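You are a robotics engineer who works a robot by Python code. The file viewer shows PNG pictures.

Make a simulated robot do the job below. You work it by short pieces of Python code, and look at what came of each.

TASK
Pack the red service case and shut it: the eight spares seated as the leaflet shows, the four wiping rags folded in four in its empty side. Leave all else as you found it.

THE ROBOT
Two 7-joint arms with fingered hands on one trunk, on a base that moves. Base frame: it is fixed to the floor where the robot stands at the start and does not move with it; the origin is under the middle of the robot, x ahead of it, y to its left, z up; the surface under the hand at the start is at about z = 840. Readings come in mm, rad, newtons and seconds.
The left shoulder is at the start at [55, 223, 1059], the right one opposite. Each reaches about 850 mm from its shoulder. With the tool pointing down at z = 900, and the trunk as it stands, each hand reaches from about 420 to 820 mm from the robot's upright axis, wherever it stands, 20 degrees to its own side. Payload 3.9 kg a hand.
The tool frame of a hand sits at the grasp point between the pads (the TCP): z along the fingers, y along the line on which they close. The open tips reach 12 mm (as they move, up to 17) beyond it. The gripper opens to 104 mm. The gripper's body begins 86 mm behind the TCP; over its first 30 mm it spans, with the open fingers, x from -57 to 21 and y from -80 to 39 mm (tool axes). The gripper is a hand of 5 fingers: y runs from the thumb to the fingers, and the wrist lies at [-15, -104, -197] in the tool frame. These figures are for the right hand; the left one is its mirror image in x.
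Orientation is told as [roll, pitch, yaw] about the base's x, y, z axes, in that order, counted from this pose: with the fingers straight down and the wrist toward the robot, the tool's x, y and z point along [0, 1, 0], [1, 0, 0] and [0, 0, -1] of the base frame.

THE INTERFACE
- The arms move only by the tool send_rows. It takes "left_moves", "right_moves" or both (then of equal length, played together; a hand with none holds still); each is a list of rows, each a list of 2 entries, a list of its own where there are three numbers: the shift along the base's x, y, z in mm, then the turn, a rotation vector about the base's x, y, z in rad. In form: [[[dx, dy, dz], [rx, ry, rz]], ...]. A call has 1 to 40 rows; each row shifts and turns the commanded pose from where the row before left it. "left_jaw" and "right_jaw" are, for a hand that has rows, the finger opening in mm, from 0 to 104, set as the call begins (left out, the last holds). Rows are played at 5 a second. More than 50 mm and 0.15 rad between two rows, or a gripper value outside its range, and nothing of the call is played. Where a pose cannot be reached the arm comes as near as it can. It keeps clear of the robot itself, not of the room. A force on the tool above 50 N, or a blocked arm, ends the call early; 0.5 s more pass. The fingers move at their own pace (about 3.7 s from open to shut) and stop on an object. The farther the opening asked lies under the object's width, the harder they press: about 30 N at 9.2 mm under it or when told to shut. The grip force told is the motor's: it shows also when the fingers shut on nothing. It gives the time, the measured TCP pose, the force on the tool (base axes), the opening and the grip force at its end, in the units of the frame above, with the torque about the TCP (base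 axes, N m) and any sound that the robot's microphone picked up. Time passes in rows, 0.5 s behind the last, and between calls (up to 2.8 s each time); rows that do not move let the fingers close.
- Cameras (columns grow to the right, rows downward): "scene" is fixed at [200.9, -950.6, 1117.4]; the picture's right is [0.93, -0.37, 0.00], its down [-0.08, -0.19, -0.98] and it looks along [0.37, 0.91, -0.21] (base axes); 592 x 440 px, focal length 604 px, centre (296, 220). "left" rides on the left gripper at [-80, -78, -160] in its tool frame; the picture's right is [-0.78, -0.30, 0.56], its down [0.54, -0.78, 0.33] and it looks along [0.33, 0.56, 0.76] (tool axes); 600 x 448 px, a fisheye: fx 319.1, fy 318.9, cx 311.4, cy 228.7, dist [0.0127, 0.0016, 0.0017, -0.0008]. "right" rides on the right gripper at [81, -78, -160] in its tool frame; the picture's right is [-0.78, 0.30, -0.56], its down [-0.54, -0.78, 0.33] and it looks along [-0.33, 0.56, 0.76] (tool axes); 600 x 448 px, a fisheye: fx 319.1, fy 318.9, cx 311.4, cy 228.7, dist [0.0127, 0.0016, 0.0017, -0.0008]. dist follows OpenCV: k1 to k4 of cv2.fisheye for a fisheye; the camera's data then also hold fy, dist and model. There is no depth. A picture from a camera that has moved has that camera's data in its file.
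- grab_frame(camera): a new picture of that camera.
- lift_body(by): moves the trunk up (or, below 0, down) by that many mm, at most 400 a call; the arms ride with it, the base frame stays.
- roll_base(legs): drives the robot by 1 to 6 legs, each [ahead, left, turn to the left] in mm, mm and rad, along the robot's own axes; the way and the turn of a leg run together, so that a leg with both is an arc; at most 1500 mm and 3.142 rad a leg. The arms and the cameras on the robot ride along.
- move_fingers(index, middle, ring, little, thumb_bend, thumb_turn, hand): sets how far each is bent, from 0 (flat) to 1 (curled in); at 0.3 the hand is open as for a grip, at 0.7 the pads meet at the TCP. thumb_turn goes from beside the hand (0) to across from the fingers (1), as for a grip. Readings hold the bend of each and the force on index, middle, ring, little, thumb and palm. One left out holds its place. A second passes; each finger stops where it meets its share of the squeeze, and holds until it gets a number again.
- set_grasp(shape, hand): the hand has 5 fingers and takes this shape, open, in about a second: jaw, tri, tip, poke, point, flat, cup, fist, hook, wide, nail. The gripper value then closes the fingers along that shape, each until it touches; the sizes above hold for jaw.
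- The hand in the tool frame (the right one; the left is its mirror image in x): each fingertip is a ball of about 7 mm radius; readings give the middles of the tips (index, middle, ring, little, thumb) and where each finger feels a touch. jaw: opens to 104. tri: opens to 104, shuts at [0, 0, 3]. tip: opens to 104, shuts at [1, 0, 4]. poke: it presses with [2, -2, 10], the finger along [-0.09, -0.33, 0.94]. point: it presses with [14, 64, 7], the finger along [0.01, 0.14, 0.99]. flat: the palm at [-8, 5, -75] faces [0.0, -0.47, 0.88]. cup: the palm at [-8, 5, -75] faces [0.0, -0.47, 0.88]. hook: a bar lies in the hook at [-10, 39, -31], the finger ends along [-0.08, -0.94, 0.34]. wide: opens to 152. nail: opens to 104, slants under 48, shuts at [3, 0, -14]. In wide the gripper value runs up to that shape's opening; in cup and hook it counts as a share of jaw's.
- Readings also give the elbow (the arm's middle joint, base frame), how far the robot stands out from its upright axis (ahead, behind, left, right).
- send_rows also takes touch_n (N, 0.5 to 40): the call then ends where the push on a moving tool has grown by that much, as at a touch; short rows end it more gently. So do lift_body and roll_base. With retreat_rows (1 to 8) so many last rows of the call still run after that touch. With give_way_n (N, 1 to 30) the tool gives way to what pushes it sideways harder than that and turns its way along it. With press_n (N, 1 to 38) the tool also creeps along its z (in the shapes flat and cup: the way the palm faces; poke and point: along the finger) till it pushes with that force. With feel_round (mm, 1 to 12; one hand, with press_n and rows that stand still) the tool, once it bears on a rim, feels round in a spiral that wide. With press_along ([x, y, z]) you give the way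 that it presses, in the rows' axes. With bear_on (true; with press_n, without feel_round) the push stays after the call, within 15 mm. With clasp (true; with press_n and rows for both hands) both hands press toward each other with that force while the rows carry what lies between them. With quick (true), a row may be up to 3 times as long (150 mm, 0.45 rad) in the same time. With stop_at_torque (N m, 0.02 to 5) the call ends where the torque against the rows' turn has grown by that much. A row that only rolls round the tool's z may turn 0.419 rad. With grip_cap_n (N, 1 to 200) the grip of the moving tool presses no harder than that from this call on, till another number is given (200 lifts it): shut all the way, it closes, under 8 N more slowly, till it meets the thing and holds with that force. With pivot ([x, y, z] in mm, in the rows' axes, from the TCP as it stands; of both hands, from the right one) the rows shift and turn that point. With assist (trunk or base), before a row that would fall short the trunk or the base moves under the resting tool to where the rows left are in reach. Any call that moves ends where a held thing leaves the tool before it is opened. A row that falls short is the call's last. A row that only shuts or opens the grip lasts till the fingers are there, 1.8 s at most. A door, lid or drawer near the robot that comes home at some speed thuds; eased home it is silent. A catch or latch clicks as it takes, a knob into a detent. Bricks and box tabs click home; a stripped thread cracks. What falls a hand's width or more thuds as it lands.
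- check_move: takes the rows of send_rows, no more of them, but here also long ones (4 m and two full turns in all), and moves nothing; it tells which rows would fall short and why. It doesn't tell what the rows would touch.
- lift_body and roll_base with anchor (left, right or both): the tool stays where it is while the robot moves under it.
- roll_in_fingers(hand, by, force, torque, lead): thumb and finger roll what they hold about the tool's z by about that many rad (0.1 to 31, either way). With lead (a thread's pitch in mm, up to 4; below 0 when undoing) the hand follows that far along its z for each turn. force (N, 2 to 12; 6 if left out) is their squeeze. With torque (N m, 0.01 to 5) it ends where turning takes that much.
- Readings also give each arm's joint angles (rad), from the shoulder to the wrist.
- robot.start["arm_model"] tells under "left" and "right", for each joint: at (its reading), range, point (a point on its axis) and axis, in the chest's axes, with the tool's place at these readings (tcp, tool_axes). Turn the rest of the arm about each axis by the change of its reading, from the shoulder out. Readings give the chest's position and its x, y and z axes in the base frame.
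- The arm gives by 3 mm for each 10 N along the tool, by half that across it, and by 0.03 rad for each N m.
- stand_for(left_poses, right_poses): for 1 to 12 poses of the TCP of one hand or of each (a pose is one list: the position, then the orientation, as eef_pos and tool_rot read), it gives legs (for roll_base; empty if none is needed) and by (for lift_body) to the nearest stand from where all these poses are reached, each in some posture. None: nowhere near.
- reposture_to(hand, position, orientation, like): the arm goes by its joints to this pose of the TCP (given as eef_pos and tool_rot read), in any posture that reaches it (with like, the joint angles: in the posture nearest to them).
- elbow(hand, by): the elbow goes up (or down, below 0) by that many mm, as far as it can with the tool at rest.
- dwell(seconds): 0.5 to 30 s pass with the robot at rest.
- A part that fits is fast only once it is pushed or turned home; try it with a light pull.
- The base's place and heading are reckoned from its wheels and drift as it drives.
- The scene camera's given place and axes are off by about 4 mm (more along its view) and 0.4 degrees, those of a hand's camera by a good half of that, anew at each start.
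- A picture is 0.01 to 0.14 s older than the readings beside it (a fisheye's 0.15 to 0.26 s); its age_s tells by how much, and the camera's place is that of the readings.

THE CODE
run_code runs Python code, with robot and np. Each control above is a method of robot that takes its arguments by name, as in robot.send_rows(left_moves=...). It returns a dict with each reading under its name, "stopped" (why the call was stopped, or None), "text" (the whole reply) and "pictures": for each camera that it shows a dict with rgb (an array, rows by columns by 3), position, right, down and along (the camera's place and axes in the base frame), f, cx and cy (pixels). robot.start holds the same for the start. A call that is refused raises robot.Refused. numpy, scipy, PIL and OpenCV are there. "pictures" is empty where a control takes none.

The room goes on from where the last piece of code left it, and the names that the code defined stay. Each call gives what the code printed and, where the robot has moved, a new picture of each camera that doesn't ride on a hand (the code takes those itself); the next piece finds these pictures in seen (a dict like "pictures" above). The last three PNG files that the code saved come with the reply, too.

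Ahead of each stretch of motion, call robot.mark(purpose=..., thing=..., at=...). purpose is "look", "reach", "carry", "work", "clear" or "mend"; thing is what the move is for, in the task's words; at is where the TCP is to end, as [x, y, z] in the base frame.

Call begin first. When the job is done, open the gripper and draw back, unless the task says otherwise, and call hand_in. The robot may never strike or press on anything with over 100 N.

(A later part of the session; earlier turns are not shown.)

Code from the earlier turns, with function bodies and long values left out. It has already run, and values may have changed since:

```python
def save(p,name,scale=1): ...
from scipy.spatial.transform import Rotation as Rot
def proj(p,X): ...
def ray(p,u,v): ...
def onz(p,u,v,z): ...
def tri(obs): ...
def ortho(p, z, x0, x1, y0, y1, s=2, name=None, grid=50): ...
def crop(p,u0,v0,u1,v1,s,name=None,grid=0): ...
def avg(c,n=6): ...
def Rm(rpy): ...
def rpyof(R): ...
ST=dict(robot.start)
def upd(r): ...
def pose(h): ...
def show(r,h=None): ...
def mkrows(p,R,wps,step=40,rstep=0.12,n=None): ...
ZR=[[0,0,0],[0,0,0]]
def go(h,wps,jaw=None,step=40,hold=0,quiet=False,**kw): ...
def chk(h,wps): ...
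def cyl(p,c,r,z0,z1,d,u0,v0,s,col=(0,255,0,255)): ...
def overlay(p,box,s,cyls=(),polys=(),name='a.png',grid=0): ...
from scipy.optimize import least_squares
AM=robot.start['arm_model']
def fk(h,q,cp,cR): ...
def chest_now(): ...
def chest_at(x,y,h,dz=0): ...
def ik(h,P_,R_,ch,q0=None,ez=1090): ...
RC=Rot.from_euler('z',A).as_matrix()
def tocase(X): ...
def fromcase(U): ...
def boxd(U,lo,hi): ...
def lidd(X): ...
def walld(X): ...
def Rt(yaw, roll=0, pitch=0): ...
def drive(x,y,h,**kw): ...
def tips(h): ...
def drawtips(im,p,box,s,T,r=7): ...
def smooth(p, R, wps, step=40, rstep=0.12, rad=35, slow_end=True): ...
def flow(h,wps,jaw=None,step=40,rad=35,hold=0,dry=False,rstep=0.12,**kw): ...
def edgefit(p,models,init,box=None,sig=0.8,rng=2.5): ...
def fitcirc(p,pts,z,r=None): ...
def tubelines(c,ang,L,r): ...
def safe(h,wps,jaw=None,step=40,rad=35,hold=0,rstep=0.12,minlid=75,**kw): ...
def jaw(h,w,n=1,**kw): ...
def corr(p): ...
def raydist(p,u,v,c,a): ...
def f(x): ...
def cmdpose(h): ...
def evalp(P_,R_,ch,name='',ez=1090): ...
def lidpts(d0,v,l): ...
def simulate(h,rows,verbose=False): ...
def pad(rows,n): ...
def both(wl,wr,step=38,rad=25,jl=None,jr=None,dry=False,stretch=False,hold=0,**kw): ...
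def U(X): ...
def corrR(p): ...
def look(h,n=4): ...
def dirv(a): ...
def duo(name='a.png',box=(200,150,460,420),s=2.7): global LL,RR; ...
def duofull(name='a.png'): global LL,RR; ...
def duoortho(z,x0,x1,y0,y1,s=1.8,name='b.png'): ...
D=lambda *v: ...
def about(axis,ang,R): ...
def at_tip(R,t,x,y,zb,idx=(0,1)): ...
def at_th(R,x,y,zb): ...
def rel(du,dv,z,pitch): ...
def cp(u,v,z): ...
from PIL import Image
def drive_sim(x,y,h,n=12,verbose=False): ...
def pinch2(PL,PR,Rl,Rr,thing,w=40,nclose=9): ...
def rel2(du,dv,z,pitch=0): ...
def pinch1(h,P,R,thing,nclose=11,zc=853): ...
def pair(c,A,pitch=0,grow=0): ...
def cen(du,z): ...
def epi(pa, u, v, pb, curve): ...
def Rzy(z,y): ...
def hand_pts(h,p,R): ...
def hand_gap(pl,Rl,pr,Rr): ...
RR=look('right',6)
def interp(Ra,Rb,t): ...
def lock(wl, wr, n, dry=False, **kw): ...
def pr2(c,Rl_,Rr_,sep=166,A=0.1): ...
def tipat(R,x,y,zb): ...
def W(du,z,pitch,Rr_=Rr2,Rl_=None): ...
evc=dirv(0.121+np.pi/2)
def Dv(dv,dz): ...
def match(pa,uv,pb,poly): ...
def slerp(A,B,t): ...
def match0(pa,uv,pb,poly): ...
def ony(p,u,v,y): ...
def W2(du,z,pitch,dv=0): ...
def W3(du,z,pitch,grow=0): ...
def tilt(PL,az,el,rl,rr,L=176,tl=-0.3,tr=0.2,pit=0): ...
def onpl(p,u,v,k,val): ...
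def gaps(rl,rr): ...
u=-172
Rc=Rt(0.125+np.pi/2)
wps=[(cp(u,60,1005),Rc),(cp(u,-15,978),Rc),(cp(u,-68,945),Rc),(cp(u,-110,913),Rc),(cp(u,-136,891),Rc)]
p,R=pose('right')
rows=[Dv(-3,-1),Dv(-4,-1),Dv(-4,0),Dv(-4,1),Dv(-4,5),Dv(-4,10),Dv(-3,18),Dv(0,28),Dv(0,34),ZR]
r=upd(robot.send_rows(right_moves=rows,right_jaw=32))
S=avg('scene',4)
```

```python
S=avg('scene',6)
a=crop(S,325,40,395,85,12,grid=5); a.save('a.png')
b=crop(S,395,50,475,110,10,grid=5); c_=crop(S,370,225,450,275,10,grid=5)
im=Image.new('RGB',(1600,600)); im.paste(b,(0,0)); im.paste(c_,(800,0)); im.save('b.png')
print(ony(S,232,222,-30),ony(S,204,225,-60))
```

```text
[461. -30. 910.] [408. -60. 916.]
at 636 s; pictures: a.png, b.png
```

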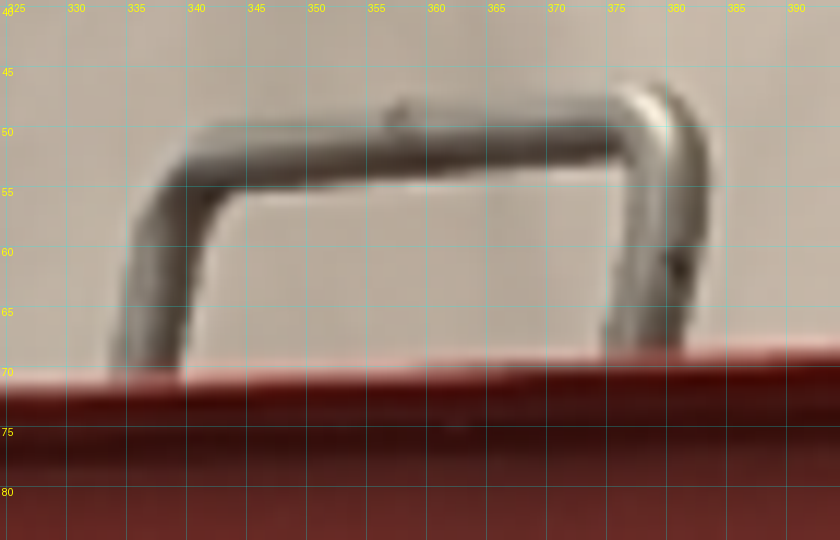

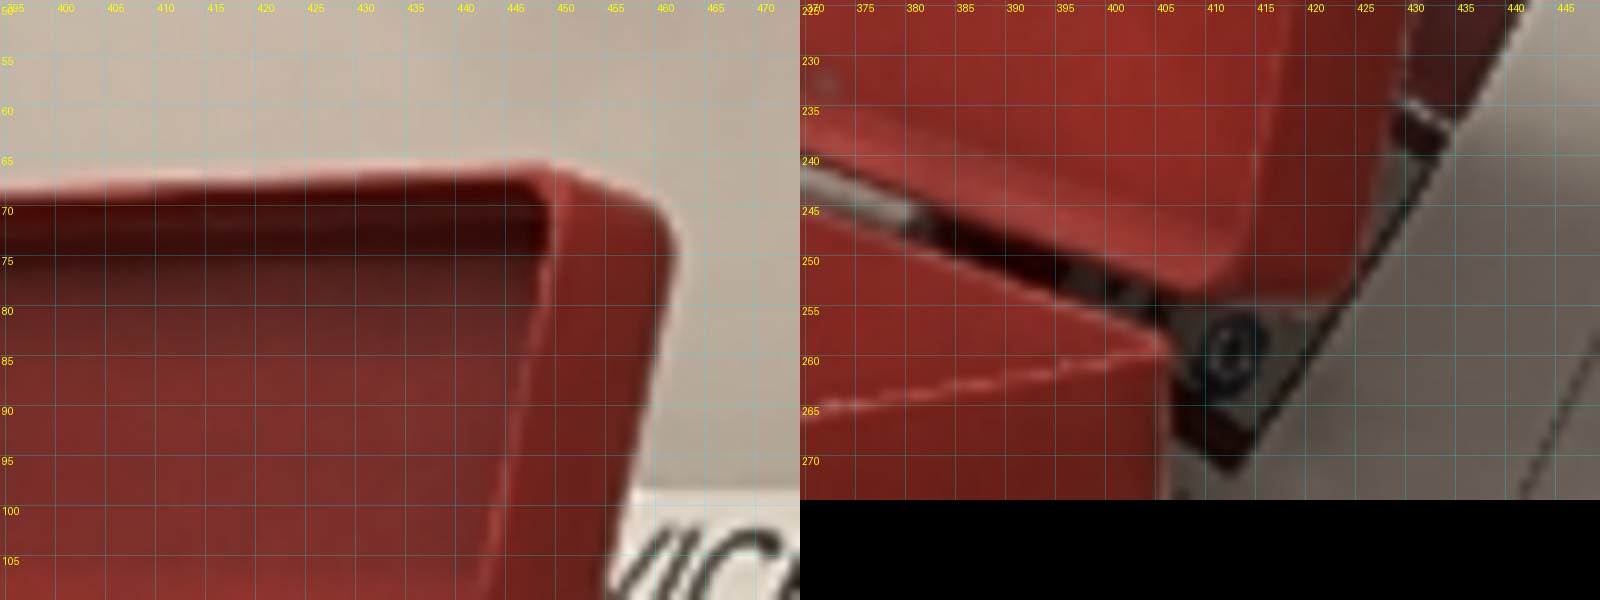

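```python
def onv(p,u,v,vv):
    d=ray(p,u,v); o=tocase(p['position']); dc=d@RC; return (o+dc*(vv-o[1])/dc[1]).round(1)
def onu(p,u,v,uu):
    d=ray(p,u,v); o=tocase(p['position']); dc=d@RC; return (o+dc*(uu-o[0])/dc[0]).round(1)
print('right end: top rim',onv(S,450,66.5,-433),'top back',onv(S,462,71,-433),'bottom rim',onv(S,413,253.5,-433),'case back',onv(S,406,259,-433))
print('bar mid',onv(S,357.5,51.5,-216), 'legs',onu(S,338,57,76),onu(S,380,53,76))
print('case corners FL',tocase(onz(S,130.3,217,910)).round(1),'BL',tocase(onz(S,256,204.5,910)).round(1),'BR',tocase(onz(S,406,259,910)).round(1))
Hc=np.array([3.,0,913.]); bar=np.array([78.,-216,1175.]); rad=np.hypot(*(bar-Hc)[[0,2]]); th0=np.arctan2(bar[2]-Hc[2],-(bar[0]-Hc[0])); print(rad,th0)
AC=0.121
def arcpose(t,p0,p1,th1=0.03,roll=0):
    th=th0+(th1-th0)*t
    return cp(Hc[0]-rad*np.cos(th),-216,Hc[2]+rad*np.sin(th)),Rt(AC,roll,p0+(p1-p0)*t)
for p0,p1 in((-0.4,-0.9),(-0.6,-0.8)):
    w=[(np.array([470,-110,1150.]),Rt(0.6,0,p0))]+[arcpose(t,p0,p1) for t in np.linspace(0,1,9)]
    rows=smooth(*pose('right'),w,45,0.14,5)
    print(p0,p1,len(rows),robot.check_move(right_moves=rows[:40])['text'][:600])
    simulate('right',rows,verbose=(p0==-0.4))
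print(ST.get('chest'), [k for k in ST.keys()])
```

```text
right end: top rim [  56.5 -433.  1145.9] top back [  76.5 -433.  1140.9] bottom rim [  10.9 -433.   916.2] case back [  -0.  -433.   910.5]
bar mid [  69.2 -216.  1175.5] legs [  76.  -150.8 1170.5] [  76. -264. 1171.]
case corners FL [-238.4   -4.5  910. ] BL [ -5.5  -3.4 910. ] BR [   1.1 -431.6  910. ]
272.5233934912744 1.8496000180153895
-0.4 -0.9 24 right hand would fall short: row 21, 22, 23, 24 (row 21: joint 4 at its end (1 is at the shoulder); short by 31.0 mm and 0.035 rad; another posture of the arm reaches the last pose; with assist the robot looks for a place from which the rows are in reach)
right fingertips at the last pose, as now bent (base frame): [[324.0, -132.0, 936.0], [326.0, -149.0, 936.0], [326.0, -165.0, 940.0], [319.0, -181.0, 949.0], [295.0, -141.0, 900.0]]
[ 408.  -80. 1005.] [193. 297. 149. 399.] [ 162. -298. 1078.] [ 1.37  1.09 -0.87  1.5   1.99 -1.62 -0.98]
[ 417.  -84. 1024.] [208. 307. 149. 394.] [ 153. -305. 1082.] [ 1.37  1.12 -0.85  1.52  1.99 -1.55 -0.89]
[ 425.  -88. 1043.] [224. 315. 150. 390.] [ 145. -311. 1087.] [ 1.39  1.15 -0.82  1.54  1.98 -1.48 -0.79]
[ 433.  -92. 1063.] [240. 322. 152. 387.] [ 137. -317. 1092.] [ 1.4   1.19 -0.81  1.56  1.96 -1.4  -0.68]
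[ 441.  -96. 1082.] [256. 328. 153. 385.] [ 130. -321. 1096.] [ 1.41  1.21 -0.79  1.59  1.92 -1.34 -0.56]
[ 449. -100. 1101.] [271. 332. 150. 382.] [ 124. -325. 1100.] [ 1.43  1.23 -0.79  1.62  1.87 -1.27 -0.43]
[ 458. -104. 1121.] [285. 334. 145. 374.] [ 120. -327. 1104.] [ 1.46  1.25 -0.78  1.64  1.79 -1.22 -0.29]
[ 466. -108. 1140.] [299. 336. 140. 366.] [ 118. -329. 1108.] [ 1.49  1.26 -0.78  1.67  1.7  -1.18 -0.13]
[ 491. -109. 1153.] [292. 317. 117. 342.] [ 134. -319. 1111.] [ 1.54  1.2  -0.8   1.64  1.57 -1.17 -0.  ]
[ 534. -106. 1159.] [264. 277.  74. 298.] [ 166. -297. 1116.] [ 1.6   1.08 -0.85  1.52  1.4  -1.19  0.09]
[ 578. -104. 1165.] [236. 238.  36. 253.] [ 196. -271. 1125.] [ 1.66  0.97 -0.91  1.39  1.26 -1.19  0.16]
[ 621. -101. 1171.] [209. 200.  29. 208.] [ 223. -240. 1138.] [ 1.72  0.84 -0.96  1.21  1.13 -1.17  0.21]
[ 643. -100. 1177.] [198. 184.  21. 185.] [ 235. -222. 1147.] [ 1.75  0.77 -0.99  1.12  1.04 -1.16  0.27]
[ 600. -106. 1184.] [235. 220.  43. 230.] [ 208. -258. 1136.] [ 1.71  0.91 -0.96  1.38  1.03 -1.19  0.39]
[ 557. -111. 1183.] [271. 256.  65. 275.] [ 175. -290. 1126.] [ 1.66  1.05 -0.93  1.61  1.04 -1.19  0.49]
[ 514. -116. 1176.] [307. 292.  99. 319.] [ 137. -318. 1119.] [ 1.61  1.2  -0.91  1.82  1.04 -1.17  0.6 ]
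[ 472. -121. 1163.] [343. 327. 136. 362.] [  90. -342. 1117.] [ 1.55  1.36 -0.91  2.01  1.03 -1.09  0.7 ]
[ 434. -126. 1141.] [376. 361. 169. 401.] [  35. -359. 1121.] [ 1.5   1.54 -0.94  2.19  0.99 -0.97  0.83]
[ 400. -130. 1114.] [405. 390. 197. 436.] [ -21. -366. 1129.] [ 1.48  1.71 -1.04  2.34  0.86 -0.82  0.99]
[ 369. -134. 1083.] [428. 413. 221. 468.] [ -70. -364. 1133.] [ 1.51  1.87 -1.23  2.47  0.62 -0.69  1.17]
[ 345. -137. 1047.] [437. 430. 237. 494.] [-107. -358. 1140.] [ 1.47  1.99 -1.4   2.49  0.28 -0.48  1.4 ]
[ 327. -139. 1007.] [442. 438. 246. 512.] [-136. -350. 1090.] [ 1.79  2.07 -1.89  2.49 -0.1  -0.38  1.52]
[ 315. -140.  965.] [449. 440. 249. 525.] [-170. -318. 1006.] [ 2.16  2.27 -2.34  2.49 -0.22 -0.31  1.32]
[ 309. -141.  921.] [456. 441. 248. 533.] [-175. -316. 1008.] [ 2.13  2.27 -2.55  2.47 -0.86 -0.4   1.8 ]
sim gaps: arm-lid 193 cam-lid 184 hand-lid 21 wall 185; end elbow [-175. -316. 1008.] [ 2.13  2.27 -2.55  2.47 -0.86 -0.4   1.8 ]
-0.6 -0.8 24 right hand would fall short: row 21, 22, 23, 24 (row 21: joint 4 at its end (1 is at the shoulder); short by 24.0 mm and 0.017 rad; another posture of the arm reaches the last pose; with assist the robot looks for a place from which the rows are in reach)
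right fingertips at the last pose, as now bent (base frame): [[326.0, -132.0, 935.0], [328.0, -149.0, 935.0], [328.0, -165.0, 938.0], [322.0, -181.0, 948.0], [293.0, -142.0, 902.0]]
sim gaps: arm-lid 185 cam-lid 172 hand-lid 7 wall 182; end elbow [-172. -317. 1006.] [ 2.15  2.27 -2.47  2.49 -0.38 -0.38  1.39]
None ['stopped', 'text', 'time', 'left_eef_pos', 'left_tool_rot', 'left_ft_force', 'left_ft_torque', 'left_gripper_width', 'left_gripper_force', 'left_shape', 'left_bend', 'left_finger forces', 'left_fingertips', 'left_joint angles', 'left_elbow', 'right_eef_pos', 'right_tool_rot', 'right_ft_force', 'right_ft_torque', 'right_gripper_width', 'right_gripper_force', 'right_shape', 'right_bend', 'right_finger forces', 'right_fingertips', 'right_joint angles', 'right_elbow', 'trunk travel left (down, up)', 'robot x, y, heading', 'stands out', 'chest position', 'chest axes', 'pictures', 'arm_model', "left joints allow a turn about the tool's z of", 'left_mean force', 'right_mean force', 'left_touch', 'left hand out of reach, approached as far as the arm can', 'stopped in row 7 (left hand)', 'stopped in row 8 (left hand)', 'stopped in row 6 (left hand)', "right joints allow a turn about the tool's z of", 'stopped in row 5 (left hand)', 'right hand out of reach, approached as far as the arm can', 'left_still pressing with']
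at 636 s; pictures: scene
```

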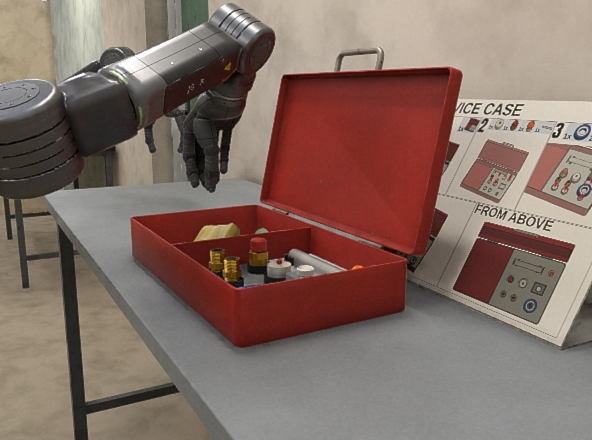

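```python
print(ST['trunk travel left (down, up)'],ST['chest position'],ST['robot x, y, heading'],ST['stands out'])
_cn=chest_now
def trial(back,left,up,p0,p1,roll=0,verbose=False):
    off=np.r_[(-dirv(0.124)*back+dirv(0.124+np.pi/2)*left)[:2],up]
    c0=_cn(); ch=(c0[0]+off,)+tuple(c0[1:])
    h='right'; p,R=pose(h); p=p+off; q=np.array(ST[h+'_joint angles']); lo,hi=np.array(AM[h]['range']).T
    w=[(np.array([470,-110,1150.]),Rt(0.4,0,p0))]+[arcpose(t,p0,p1,roll=roll) for t in np.linspace(0,1,9)]
    rows=smooth(p,R,w,45,0.14,5); Q=[];E=[];err=[]
    for d,rv in rows:
        p=p+d;R=Rot.from_rotvec(rv).as_matrix()@R;q0=q.copy()
        def f(q):
            a,B,_=fk(h,q,*ch);return np.r_[a-p,200*Rot.from_matrix(B@R.T).as_rotvec(),1.0*(q-q0)]
        s=least_squares(f,np.clip(q0,lo+.03,hi-.03),bounds=(lo+.02,hi-.02)); q=s.x; Q.append(q); err.append(np.linalg.norm(s.fun[:6])); E.append(fk(h,q,*ch)[2][3])
    Q=np.array(Q); print(back,left,up,p0,p1,roll,'err %.1f'%max(err),'q4 %.2f..%.2f'%(Q[:,3].min(),Q[:,3].max()),'q6 %.2f..%.2f'%(Q[:,5].min(),Q[:,5].max()),'end',q.round(2),E[-1].round())
for b in (80,110,140):
    for p0,p1 in((-0.5,-0.8),(-0.65,-0.8)):
        trial(b,0,0,p0,p1)
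trial(110,0,0,-0.6,-0.6); trial(110,0,60,-0.6,-0.8); trial(110,0,0,-0.6,-0.8,0.2)
```

```text
[-233.0, 159.0] [-102.0, 176.2, 1116.7] [-100.3, 179.7, 0.124] [650.0, 400.0, 530.0, 570.0]
80 0 0 -0.5 -0.8 0 err 0.0 q4 0.73..2.39 q6 -1.61..-0.66 end [ 1.16  1.69 -1.65  2.34 -0.68 -0.78  2.08] [ -90. -376. 1121.]
80 0 0 -0.65 -0.8 0 err 0.0 q4 0.88..2.39 q6 -1.60..-0.66 end [ 1.07  1.69 -1.57  2.34 -0.68 -0.79  2.1 ] [ -88. -375. 1124.]
110 0 0 -0.5 -0.8 0 err 0.0 q4 0.26..2.30 q6 -1.62..-0.66 end [ 1.01  1.61 -1.45  2.26 -0.6  -0.76  2.04] [ -95. -377. 1111.]
110 0 0 -0.65 -0.8 0 err 0.0 q4 0.59..2.30 q6 -1.61..-0.66 end [ 0.92  1.61 -1.36  2.26 -0.61 -0.76  2.05] [ -95. -377. 1112.]
140 0 0 -0.5 -0.8 0 err 20.1 q4 0.13..2.22 q6 -1.62..-0.66 end [ 1.01  1.53 -1.39  2.18 -0.53 -0.73  1.98] [-105. -376. 1097.]
140 0 0 -0.65 -0.8 0 err 8.9 q4 0.13..2.22 q6 -1.61..-0.56 end [ 0.8   1.53 -1.17  2.18 -0.53 -0.72  1.97] [-106. -376. 1095.]
110 0 0 -0.6 -0.6 0 err 0.0 q4 0.51..2.29 q6 -1.61..-0.66 end [ 1.06  1.62 -1.33  2.27 -0.06 -0.66  1.63] [ -97. -377. 1116.]
110 0 60 -0.6 -0.8 0 err 0.0 q4 0.70..2.25 q6 -1.60..-0.66 end [ 0.64  1.5  -1.24  2.15 -0.82 -0.83  2.17] [ -76. -372. 1143.]
110 0 0 -0.6 -0.8 0.2 err 0.7 q4 0.14..2.20 q6 -1.61..-0.36 end [ 1.21  1.66 -1.64  2.16 -0.91 -0.52  2.46] [-111. -379. 1116.]
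at 636 s; pictures: none, as the robot has not moved
```

```python
robot.mark(purpose='reach',thing='red service case (lid handle)',at=cp(*bar).tolist())
r=upd(robot.roll_base(legs=[[-95,0,0]])); show(r); print(r['robot x, y, heading'])
Rg=Rt(AC,0,-0.6); B0=cp(74,-212,1175); pre=B0-Rg[:,2]*65
p,R=pose('right')
w=[(np.array([430,-100,1130.]),Rt(0.6,0,-0.45)),(pre,Rg)]
flow('right',w,dry=True)
```

```text
t 637.6 stopped: None
left pos [345.7 478.8 984.1] rot [ 0.     0.003 -0.344] F [0.1, -0.5, -0.5] w 49.8 gf 0.1 ff [0.1, 0.0, 0.1, 0.1, 0.1, 0.0]
   q [1.299, 0.798, -0.794, 1.614, 1.203, -1.44, 0.154] elb [9.0, 643.0, 1042.0]
right pos [305.5 -86.1 984.7] rot [ 0.002 -0.002  1.707] F [0.4, -0.1, -0.2] w 32.2 gf 0.0 ff [0.1, 0.0, 0.0, 0.0, 0.0, 0.0]
   q [1.356, 1.054, -0.897, 1.506, 1.984, -1.677, -1.059] elb [75.0, -304.0, 1072.0]
[-196.1, 161.6, 0.132]
sim gaps: arm-lid 248 cam-lid 235 hand-lid 72 wall 220; end elbow [ 165. -183. 1174.] [ 1.84  0.6  -0.98  0.79  1.01 -0.91  0.13]
16 every row is in reach
at 638 s; pictures: scene
```

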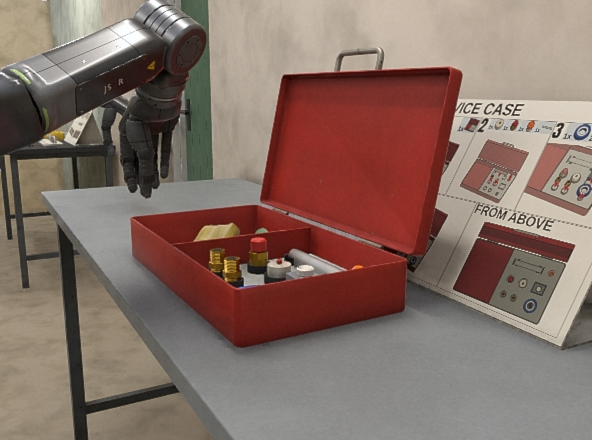

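```python
flow('right',[(np.array([395,-120,1085.]),Rt(0.75,0,-0.12))],hold=1)
RR=look('right'); RR1=RR
Image.fromarray(RR['rgb']).resize((1200,896),Image.LANCZOS).save('a.png')
ortho(RR,885,300,620,-350,130,2.6).save('b.png')
```

```text
t 640.0 stopped: None
right pos [ 394.  -120.7 1085.2] rot [ 0.005 -0.12   0.747] F [0.0, -0.7, -0.6] w 32.2 gf 0.2 ff [0.0, 0.0, 0.1, 0.0, 0.0, 0.0]
   q [1.55, 1.091, -0.885, 1.464, 1.653, -1.405, -0.253] elb [70.0, -311.0, 1108.0]
  >> right joints allow a turn about the tool's z of: [3.142, -1.222]
at 640 s; pictures: scene, a.png, b.png
```

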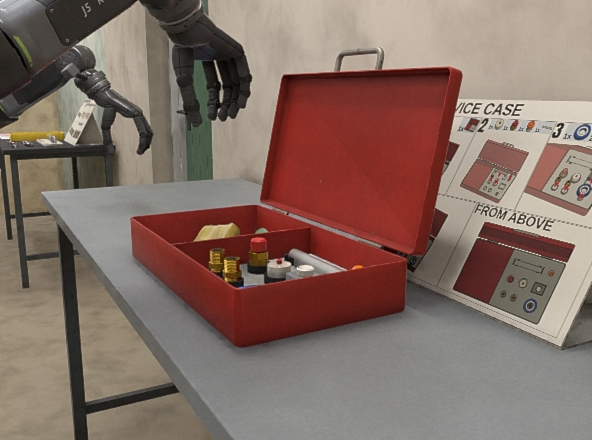

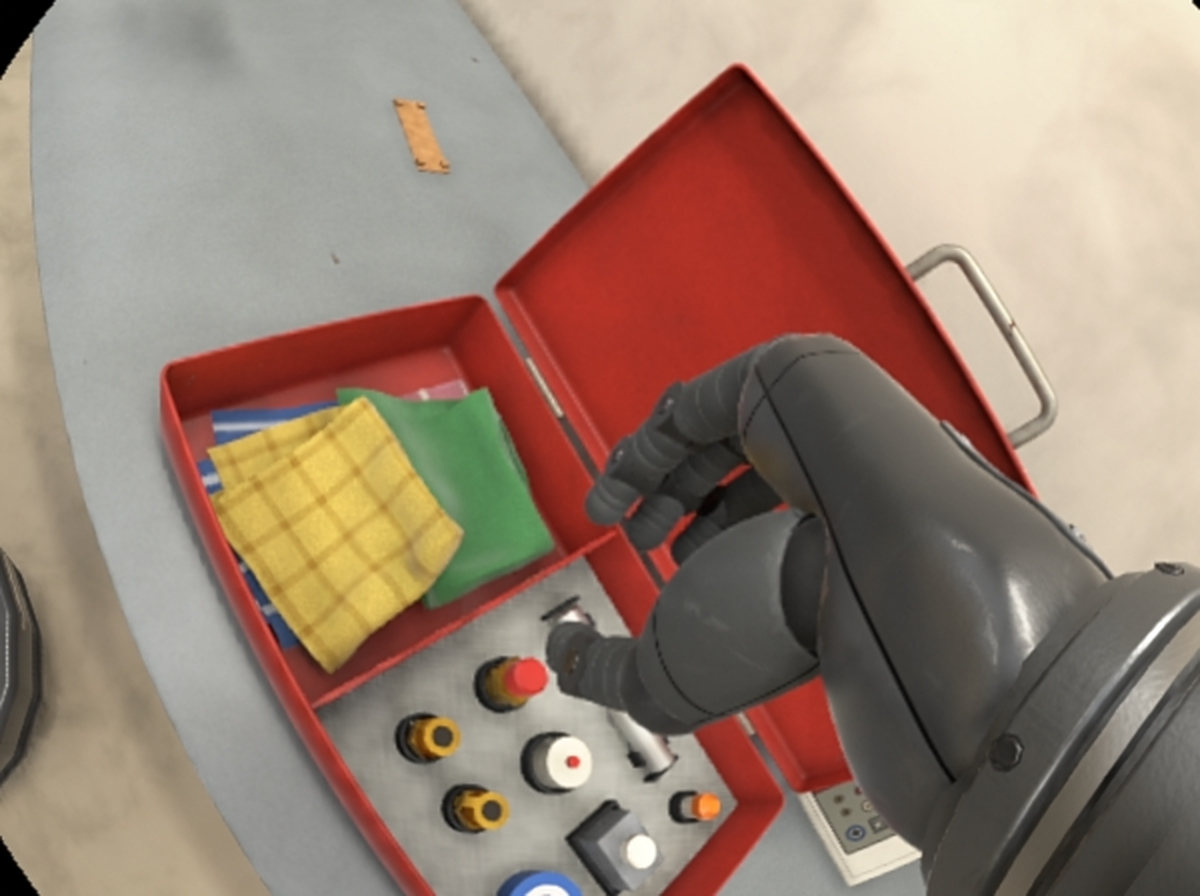

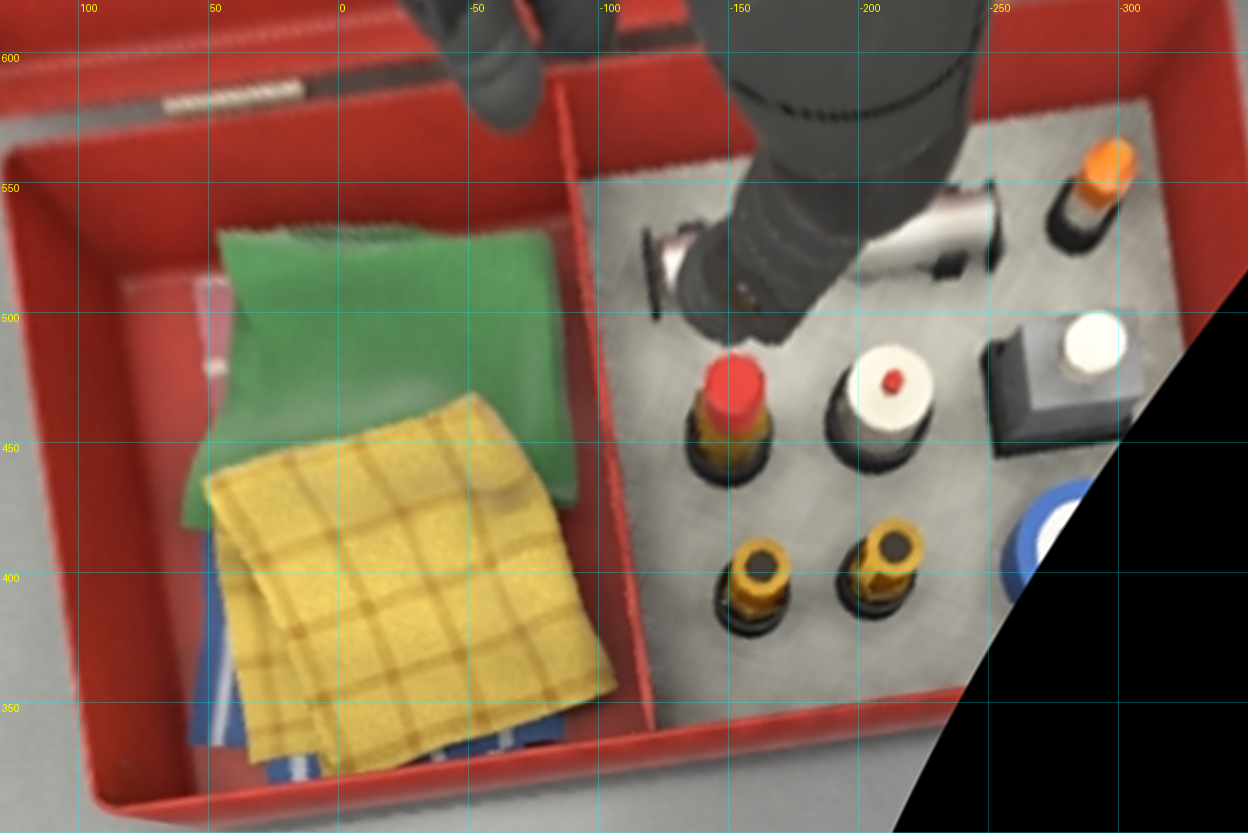

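```python
S=avg('scene',4)
print('yellow top',tri([(S,232,222.5),(RR,229,262)]), tri([(S,204,225),(RR,211,285)]), tri([(S,238,231),(RR,181,199)]))
a=crop(RR,440,110,540,235,7,grid=10); b=crop(RR,230,130,330,230,7,grid=10)
im=Image.new('RGB',(1400,875)); im.paste(a,(0,0)); im.paste(b,(700,0)); im.save('a.png')
crop(S,250,190,310,230,14,'b.png',grid=5)
```

```text
yellow top (array([453.1, -54.1, 914.2]), [[-0.8, 0.4], [1.2, -0.3]]) (array([410. , -74.6, 921.1]), [[3.2, -1.6], [-4.7, 1.2]]) (array([471.7,  60. , 865.1]), [[-13.9, 5.4], [18.2, -2.2]])
at 640 s; pictures: a.png, b.png
```

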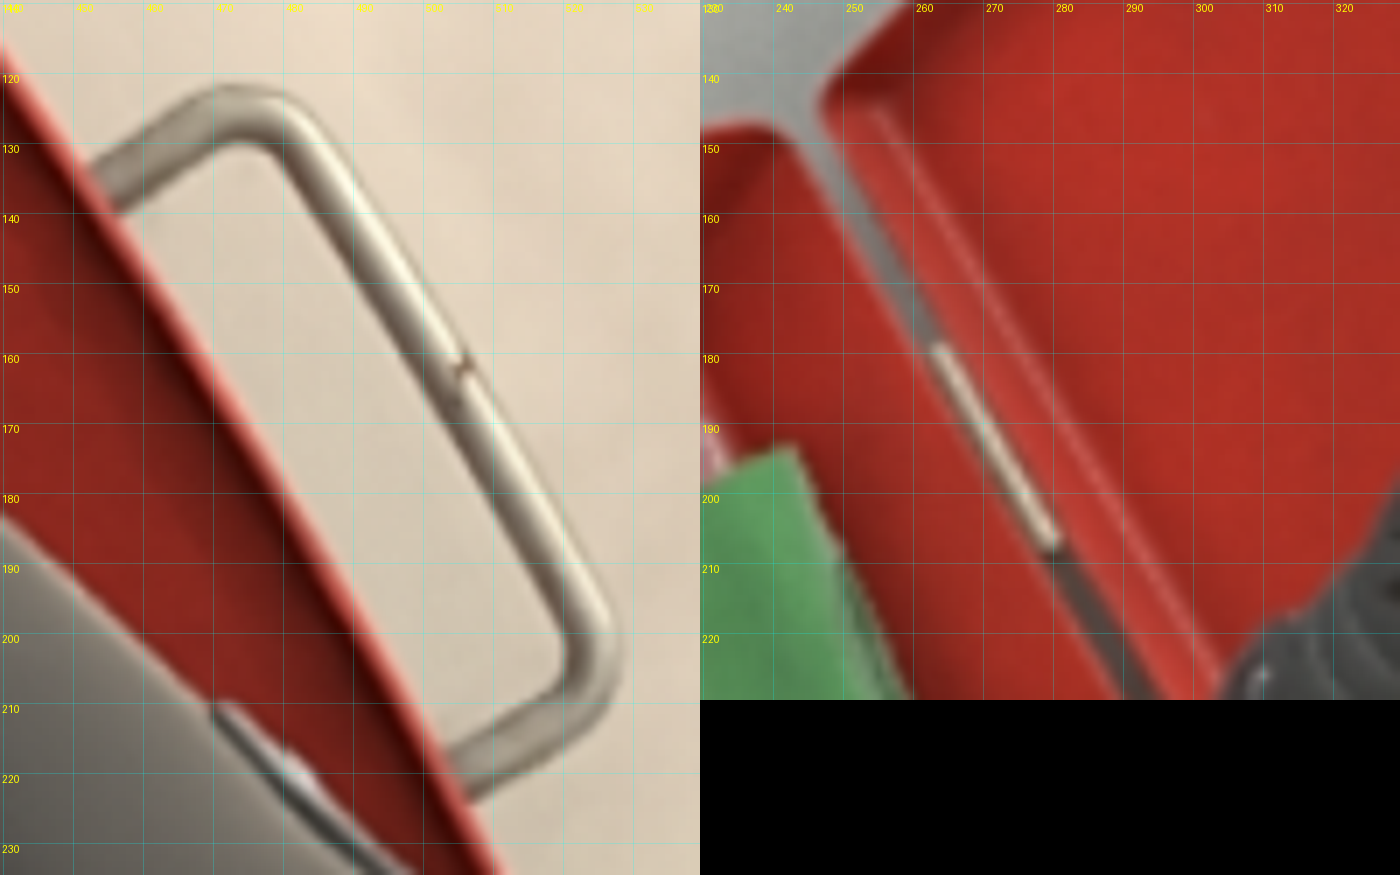

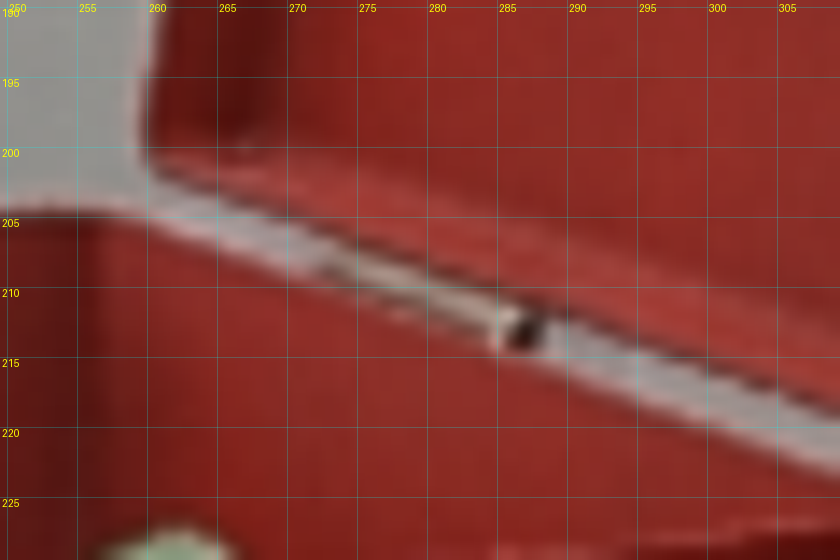

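```python
print('bar',tocase(tri([(S,357.5,51.5),(RR,504,163.5)])[0]).round(1),tri([(S,357.5,51.5),(RR,504,163.5)]))
print('hinge',tocase(tri([(S,287,213),(RR,280,208.5)])[0]).round(1),tocase(tri([(S,272.5,208.5),(RR,263,179)])[0]).round(1))
T=np.array([428,-52,900.]); Rp=Rt(0.35)
w=[(np.r_[T[:2],960],Rp),(T,Rp)]
flow('right',w,step=28,dry=True)
robot.mark(purpose='work',thing='yellow wiping rag (pat down below the rim)',at=[428.,-52.,885.])
flow('right',w,step=26,rad=15,jaw=44)
r=upd(robot.send_rows(right_moves=[D(0,0,-3),D(0,0,-3)]+[ZR]*7,press_n=5)); show(r,'right')
RR=look('right'); Image.fromarray(RR['rgb']).resize((1200,896),Image.LANCZOS).save('a.png')
```

```text
bar [  73.  -211.4 1178.4] (array([ 648.5,  -95. , 1178.4]), [[0.4, -1.8], [-2.1, 0.9]])
hinge [   3.7 -104.5  909.3] [  2.3 -53.2 909.1]
sim gaps: arm-lid 240 cam-lid 255 hand-lid 95 wall 378; end elbow [  95. -281. 1051.] [ 1.3   0.96 -1.1   1.6   1.13 -1.13  0.39]
8 every row is in reach
t 642.0 stopped: None
right pos [427.3 -51.2 899.8] rot [-0.003  0.002  0.354] F [0.2, -0.5, -0.5] w 42.2 gf 0.1 ff [0.0, 0.1, 0.0, 0.1, 0.0, 0.0]
   q [1.299, 0.96, -1.103, 1.609, 1.131, -1.14, 0.393] elb [94.0, -282.0, 1051.0]
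  >> right joints allow a turn about the tool's z of: [2.618, -1.745]
t 644.2 stopped: None
right pos [427.  -50.8 873.6] rot [-0.003  0.002  0.354] F [0.5, -0.5, 0.2] w 42.5 gf 0.1 ff [0.0, 0.0, 0.0, 0.1, 0.0, 0.0]
   q [1.25, 0.956, -1.112, 1.604, 1.1, -1.087, 0.4] elb [91.0, -282.0, 1041.0]
  >> right joints allow a turn about the tool's z of: [2.618, -1.745]
at 644 s; pictures: scene, a.png
```

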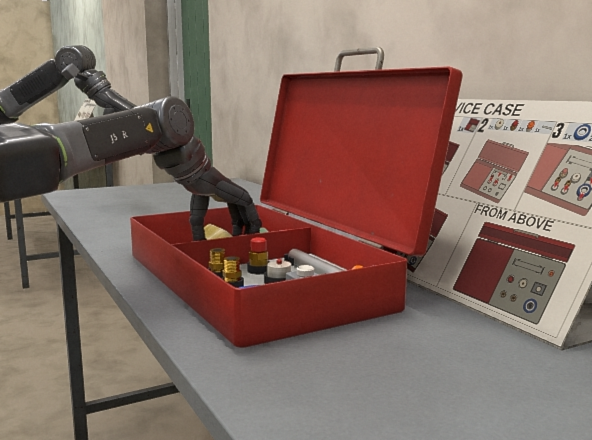

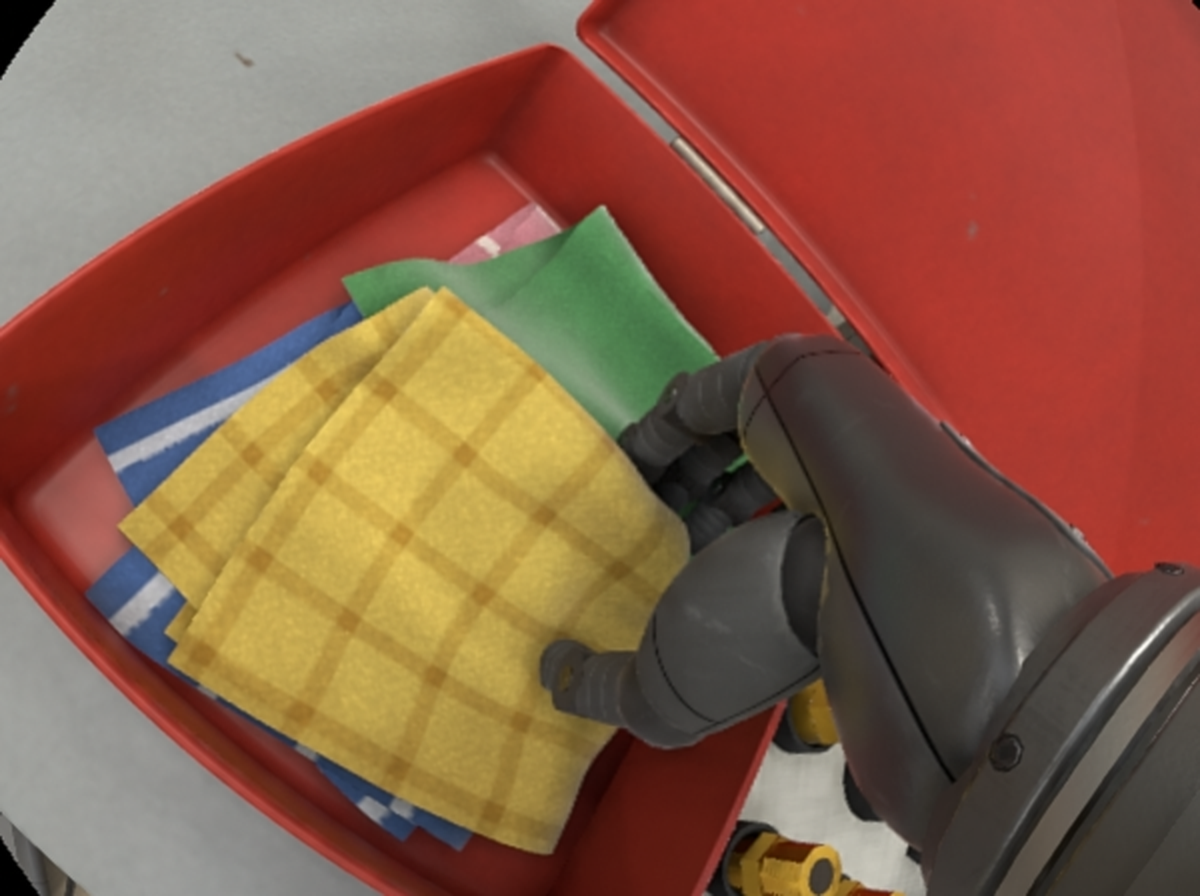

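```python
r=upd(robot.send_rows(right_moves=[D(1,0,4),D(2,0,12),D(1,0,22),D(0,0,25),ZR],right_jaw=52)); show(r,'right')
RR=look('right'); Image.fromarray(RR['rgb']).resize((1200,896),Image.LANCZOS).save('a.png')
S=avg('scene',4); crop(S,120,190,300,270,7,'b.png',grid=10)
```

```text
t 645.5 stopped: None
right pos [431.2 -50.9 937.3] rot [-0.003  0.002  0.356] F [0.2, -0.2, -0.5] w 51.5 gf 0.0 ff [0.1, 0.0, 0.0, 0.0, 0.1, 0.0]
   q [1.36, 0.941, -1.063, 1.59, 1.164, -1.225, 0.365] elb [102.0, -277.0, 1062.0]
  >> right joints allow a turn about the tool's z of: [2.618, -1.571]
at 646 s; pictures: scene, a.png, b.png
```

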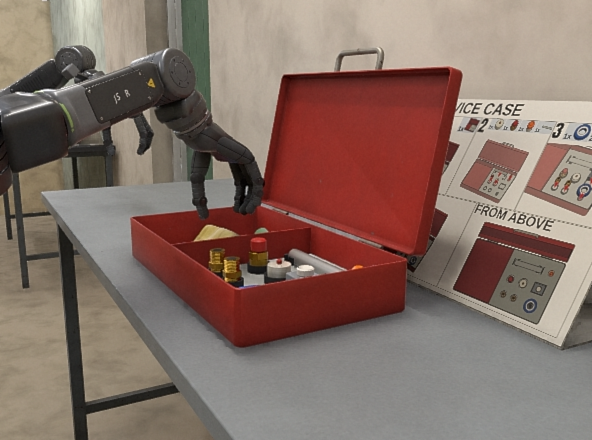

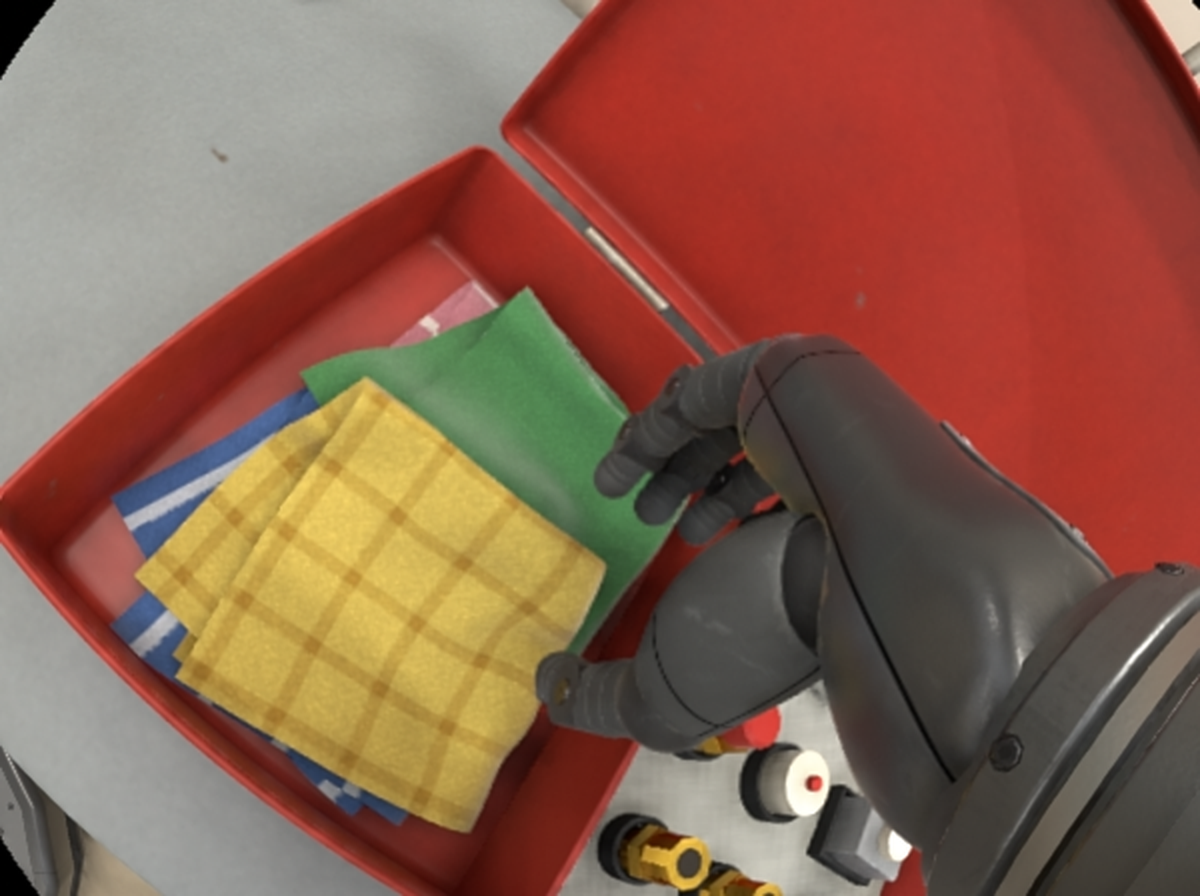

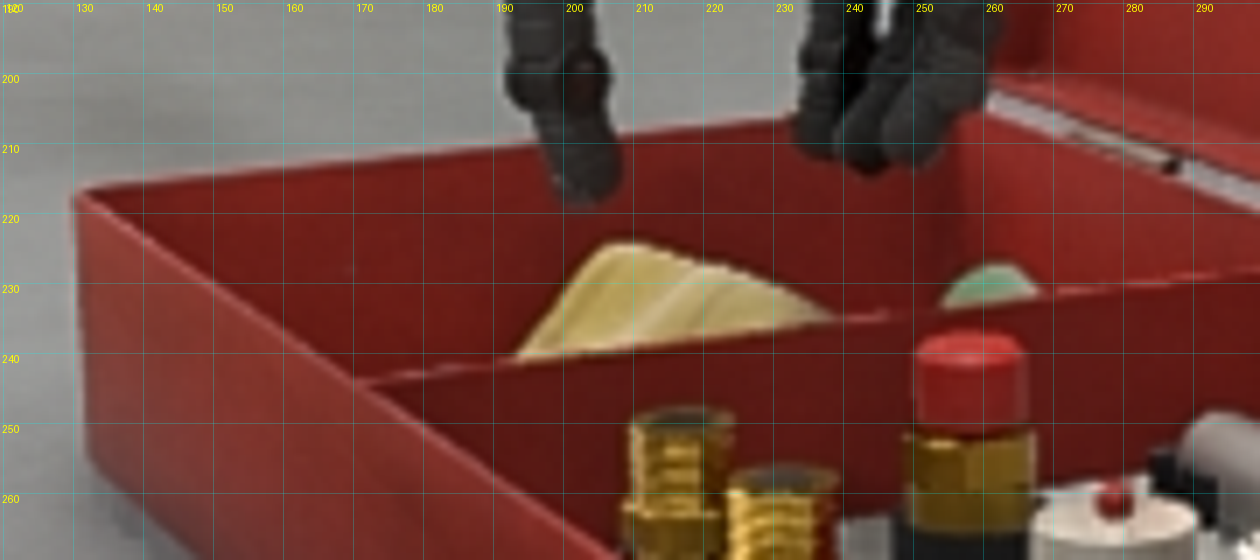

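```python
print(ony(S,207,224,50),ony(S,236,234,-55),tri([(S,207,224.5),(RR,183,190)]))
Rg=Rt(AC,0,-0.6); B0=cp(73,-211,1178); pre=B0-Rg[:,2]*62
w=[(np.array([450,-70,1060.]),Rt(0.3,0,-0.2)),(np.array([540,-100,1200.]),Rt(0.15,0,-0.55)),(pre,Rg)]
flow('right',w,dry=True)
robot.mark(purpose='reach',thing='red service case (lid handle)',at=B0.tolist())
flow('right',w,jaw=40,hold=1)
RR=look('right'); Image.fromarray(RR['rgb']).resize((1200,896),Image.LANCZOS).save('a.png')
```

```text
[439.  50. 892.] [460. -55. 896.] (array([437. ,  47.8, 891.2]), [[-1.0, 0.5], [2.2, -1.4]])
sim gaps: arm-lid 248 cam-lid 235 hand-lid 71 wall 219; end elbow [ 166. -179. 1172.] [ 1.82  0.58 -0.93  0.78  0.98 -0.92  0.12]
10 every row is in reach
t 648.2 stopped: None
right pos [ 613.3  -98.7 1229.1] rot [-0.002 -0.6    0.124] F [0.3, -0.6, -0.5] w 40.0 gf 0.0 ff [0.0, 0.1, 0.0, 0.1, 0.1, 0.0]
   q [1.819, 0.588, -0.93, 0.805, 0.965, -0.932, 0.126] elb [165.0, -182.0, 1171.0]
  >> right joints allow a turn about the tool's z of: [1.222, -0.349]
at 648 s; pictures: scene, a.png
```

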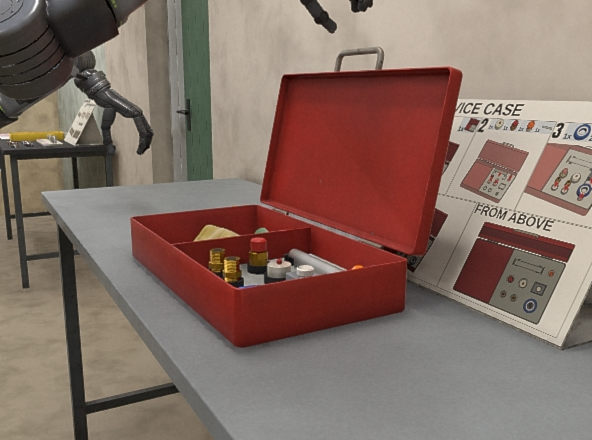

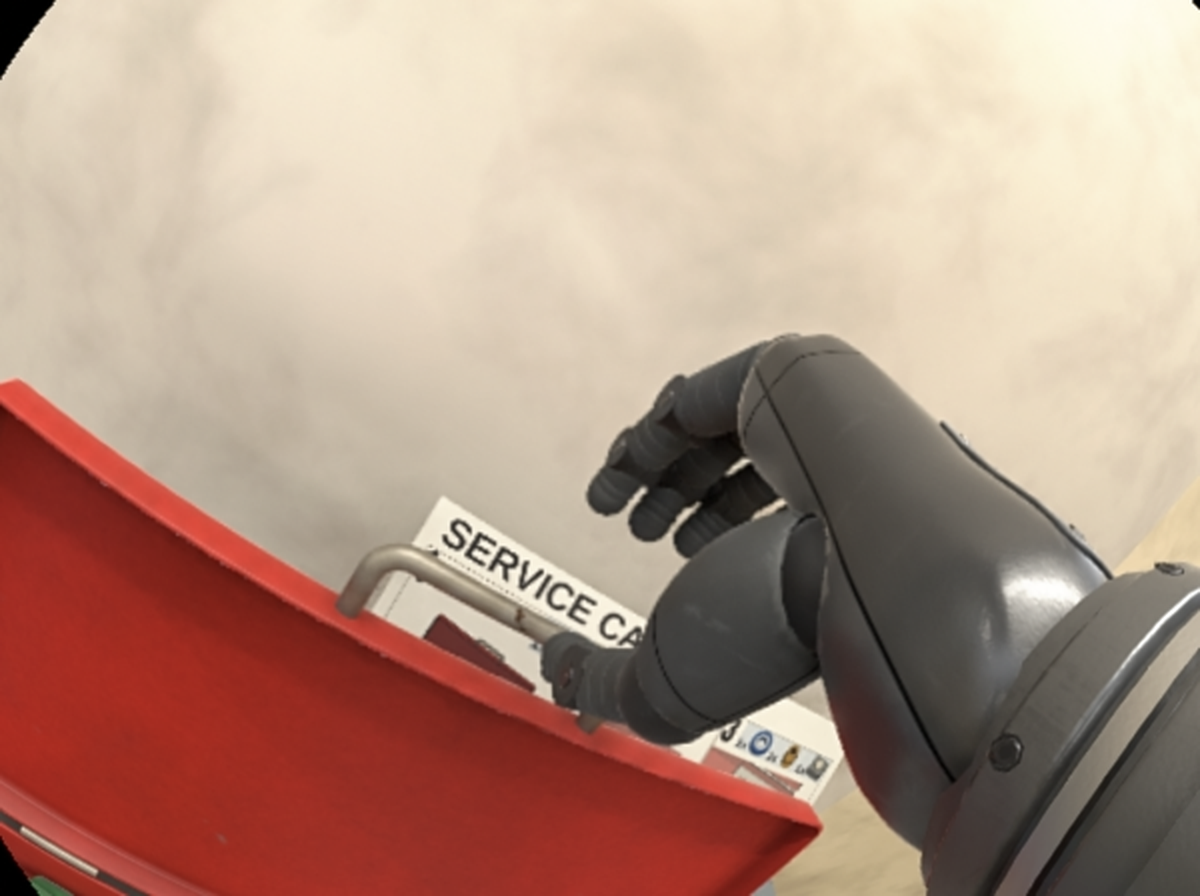

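```python
RR=look('right')
a=crop(RR,155,260,315,380,7,grid=10); b=crop(RR,0,400,70,448,7,grid=10)
im=Image.new('RGB',(1610,840)); im.paste(a,(0,0)); im.paste(b,(1120,0)); im.save('a.png')
print('bar',tocase(tri([(RR1,504,163.5),(RR,260,308)])[0]).round(1),tri([(RR1,504,163.5),(RR,260,308)]))
print('bar3',tri([(RR1,504,163.5),(RR,260,308),(S,357.5,51.5)]))
print('hinge',tocase(tri([(RR1,280,208.5),(RR,49,436)])[0]).round(1),tri([(RR1,280,208.5),(RR,49,436)])[1],tocase(tri([(RR1,263,179),(RR,10,414)])[0]).round(1))
print('lid corners',tocase(tri([(RR1,371,33),(RR,0,198)])[0]).round(1))
```

```text
bar [  60.7 -211.  1182.5] (array([ 636.2,  -96.1, 1182.5]), [[-0.4, -0.2], [0.7, 0.0]])
bar3 (array([ 645.6,  -97.1, 1177.8]), [[-2.0, 2.7], [0.2, -2.9], [-0.6, -1.5]])
hinge [  -6.4 -106.7  916.7] [[0.1, 0.1], [-0.2, -0.0]] [ -8.8 -57.7 918.7]
lid corners [  40.6   -2.7 1150.8]
at 648 s; pictures: a.png
```

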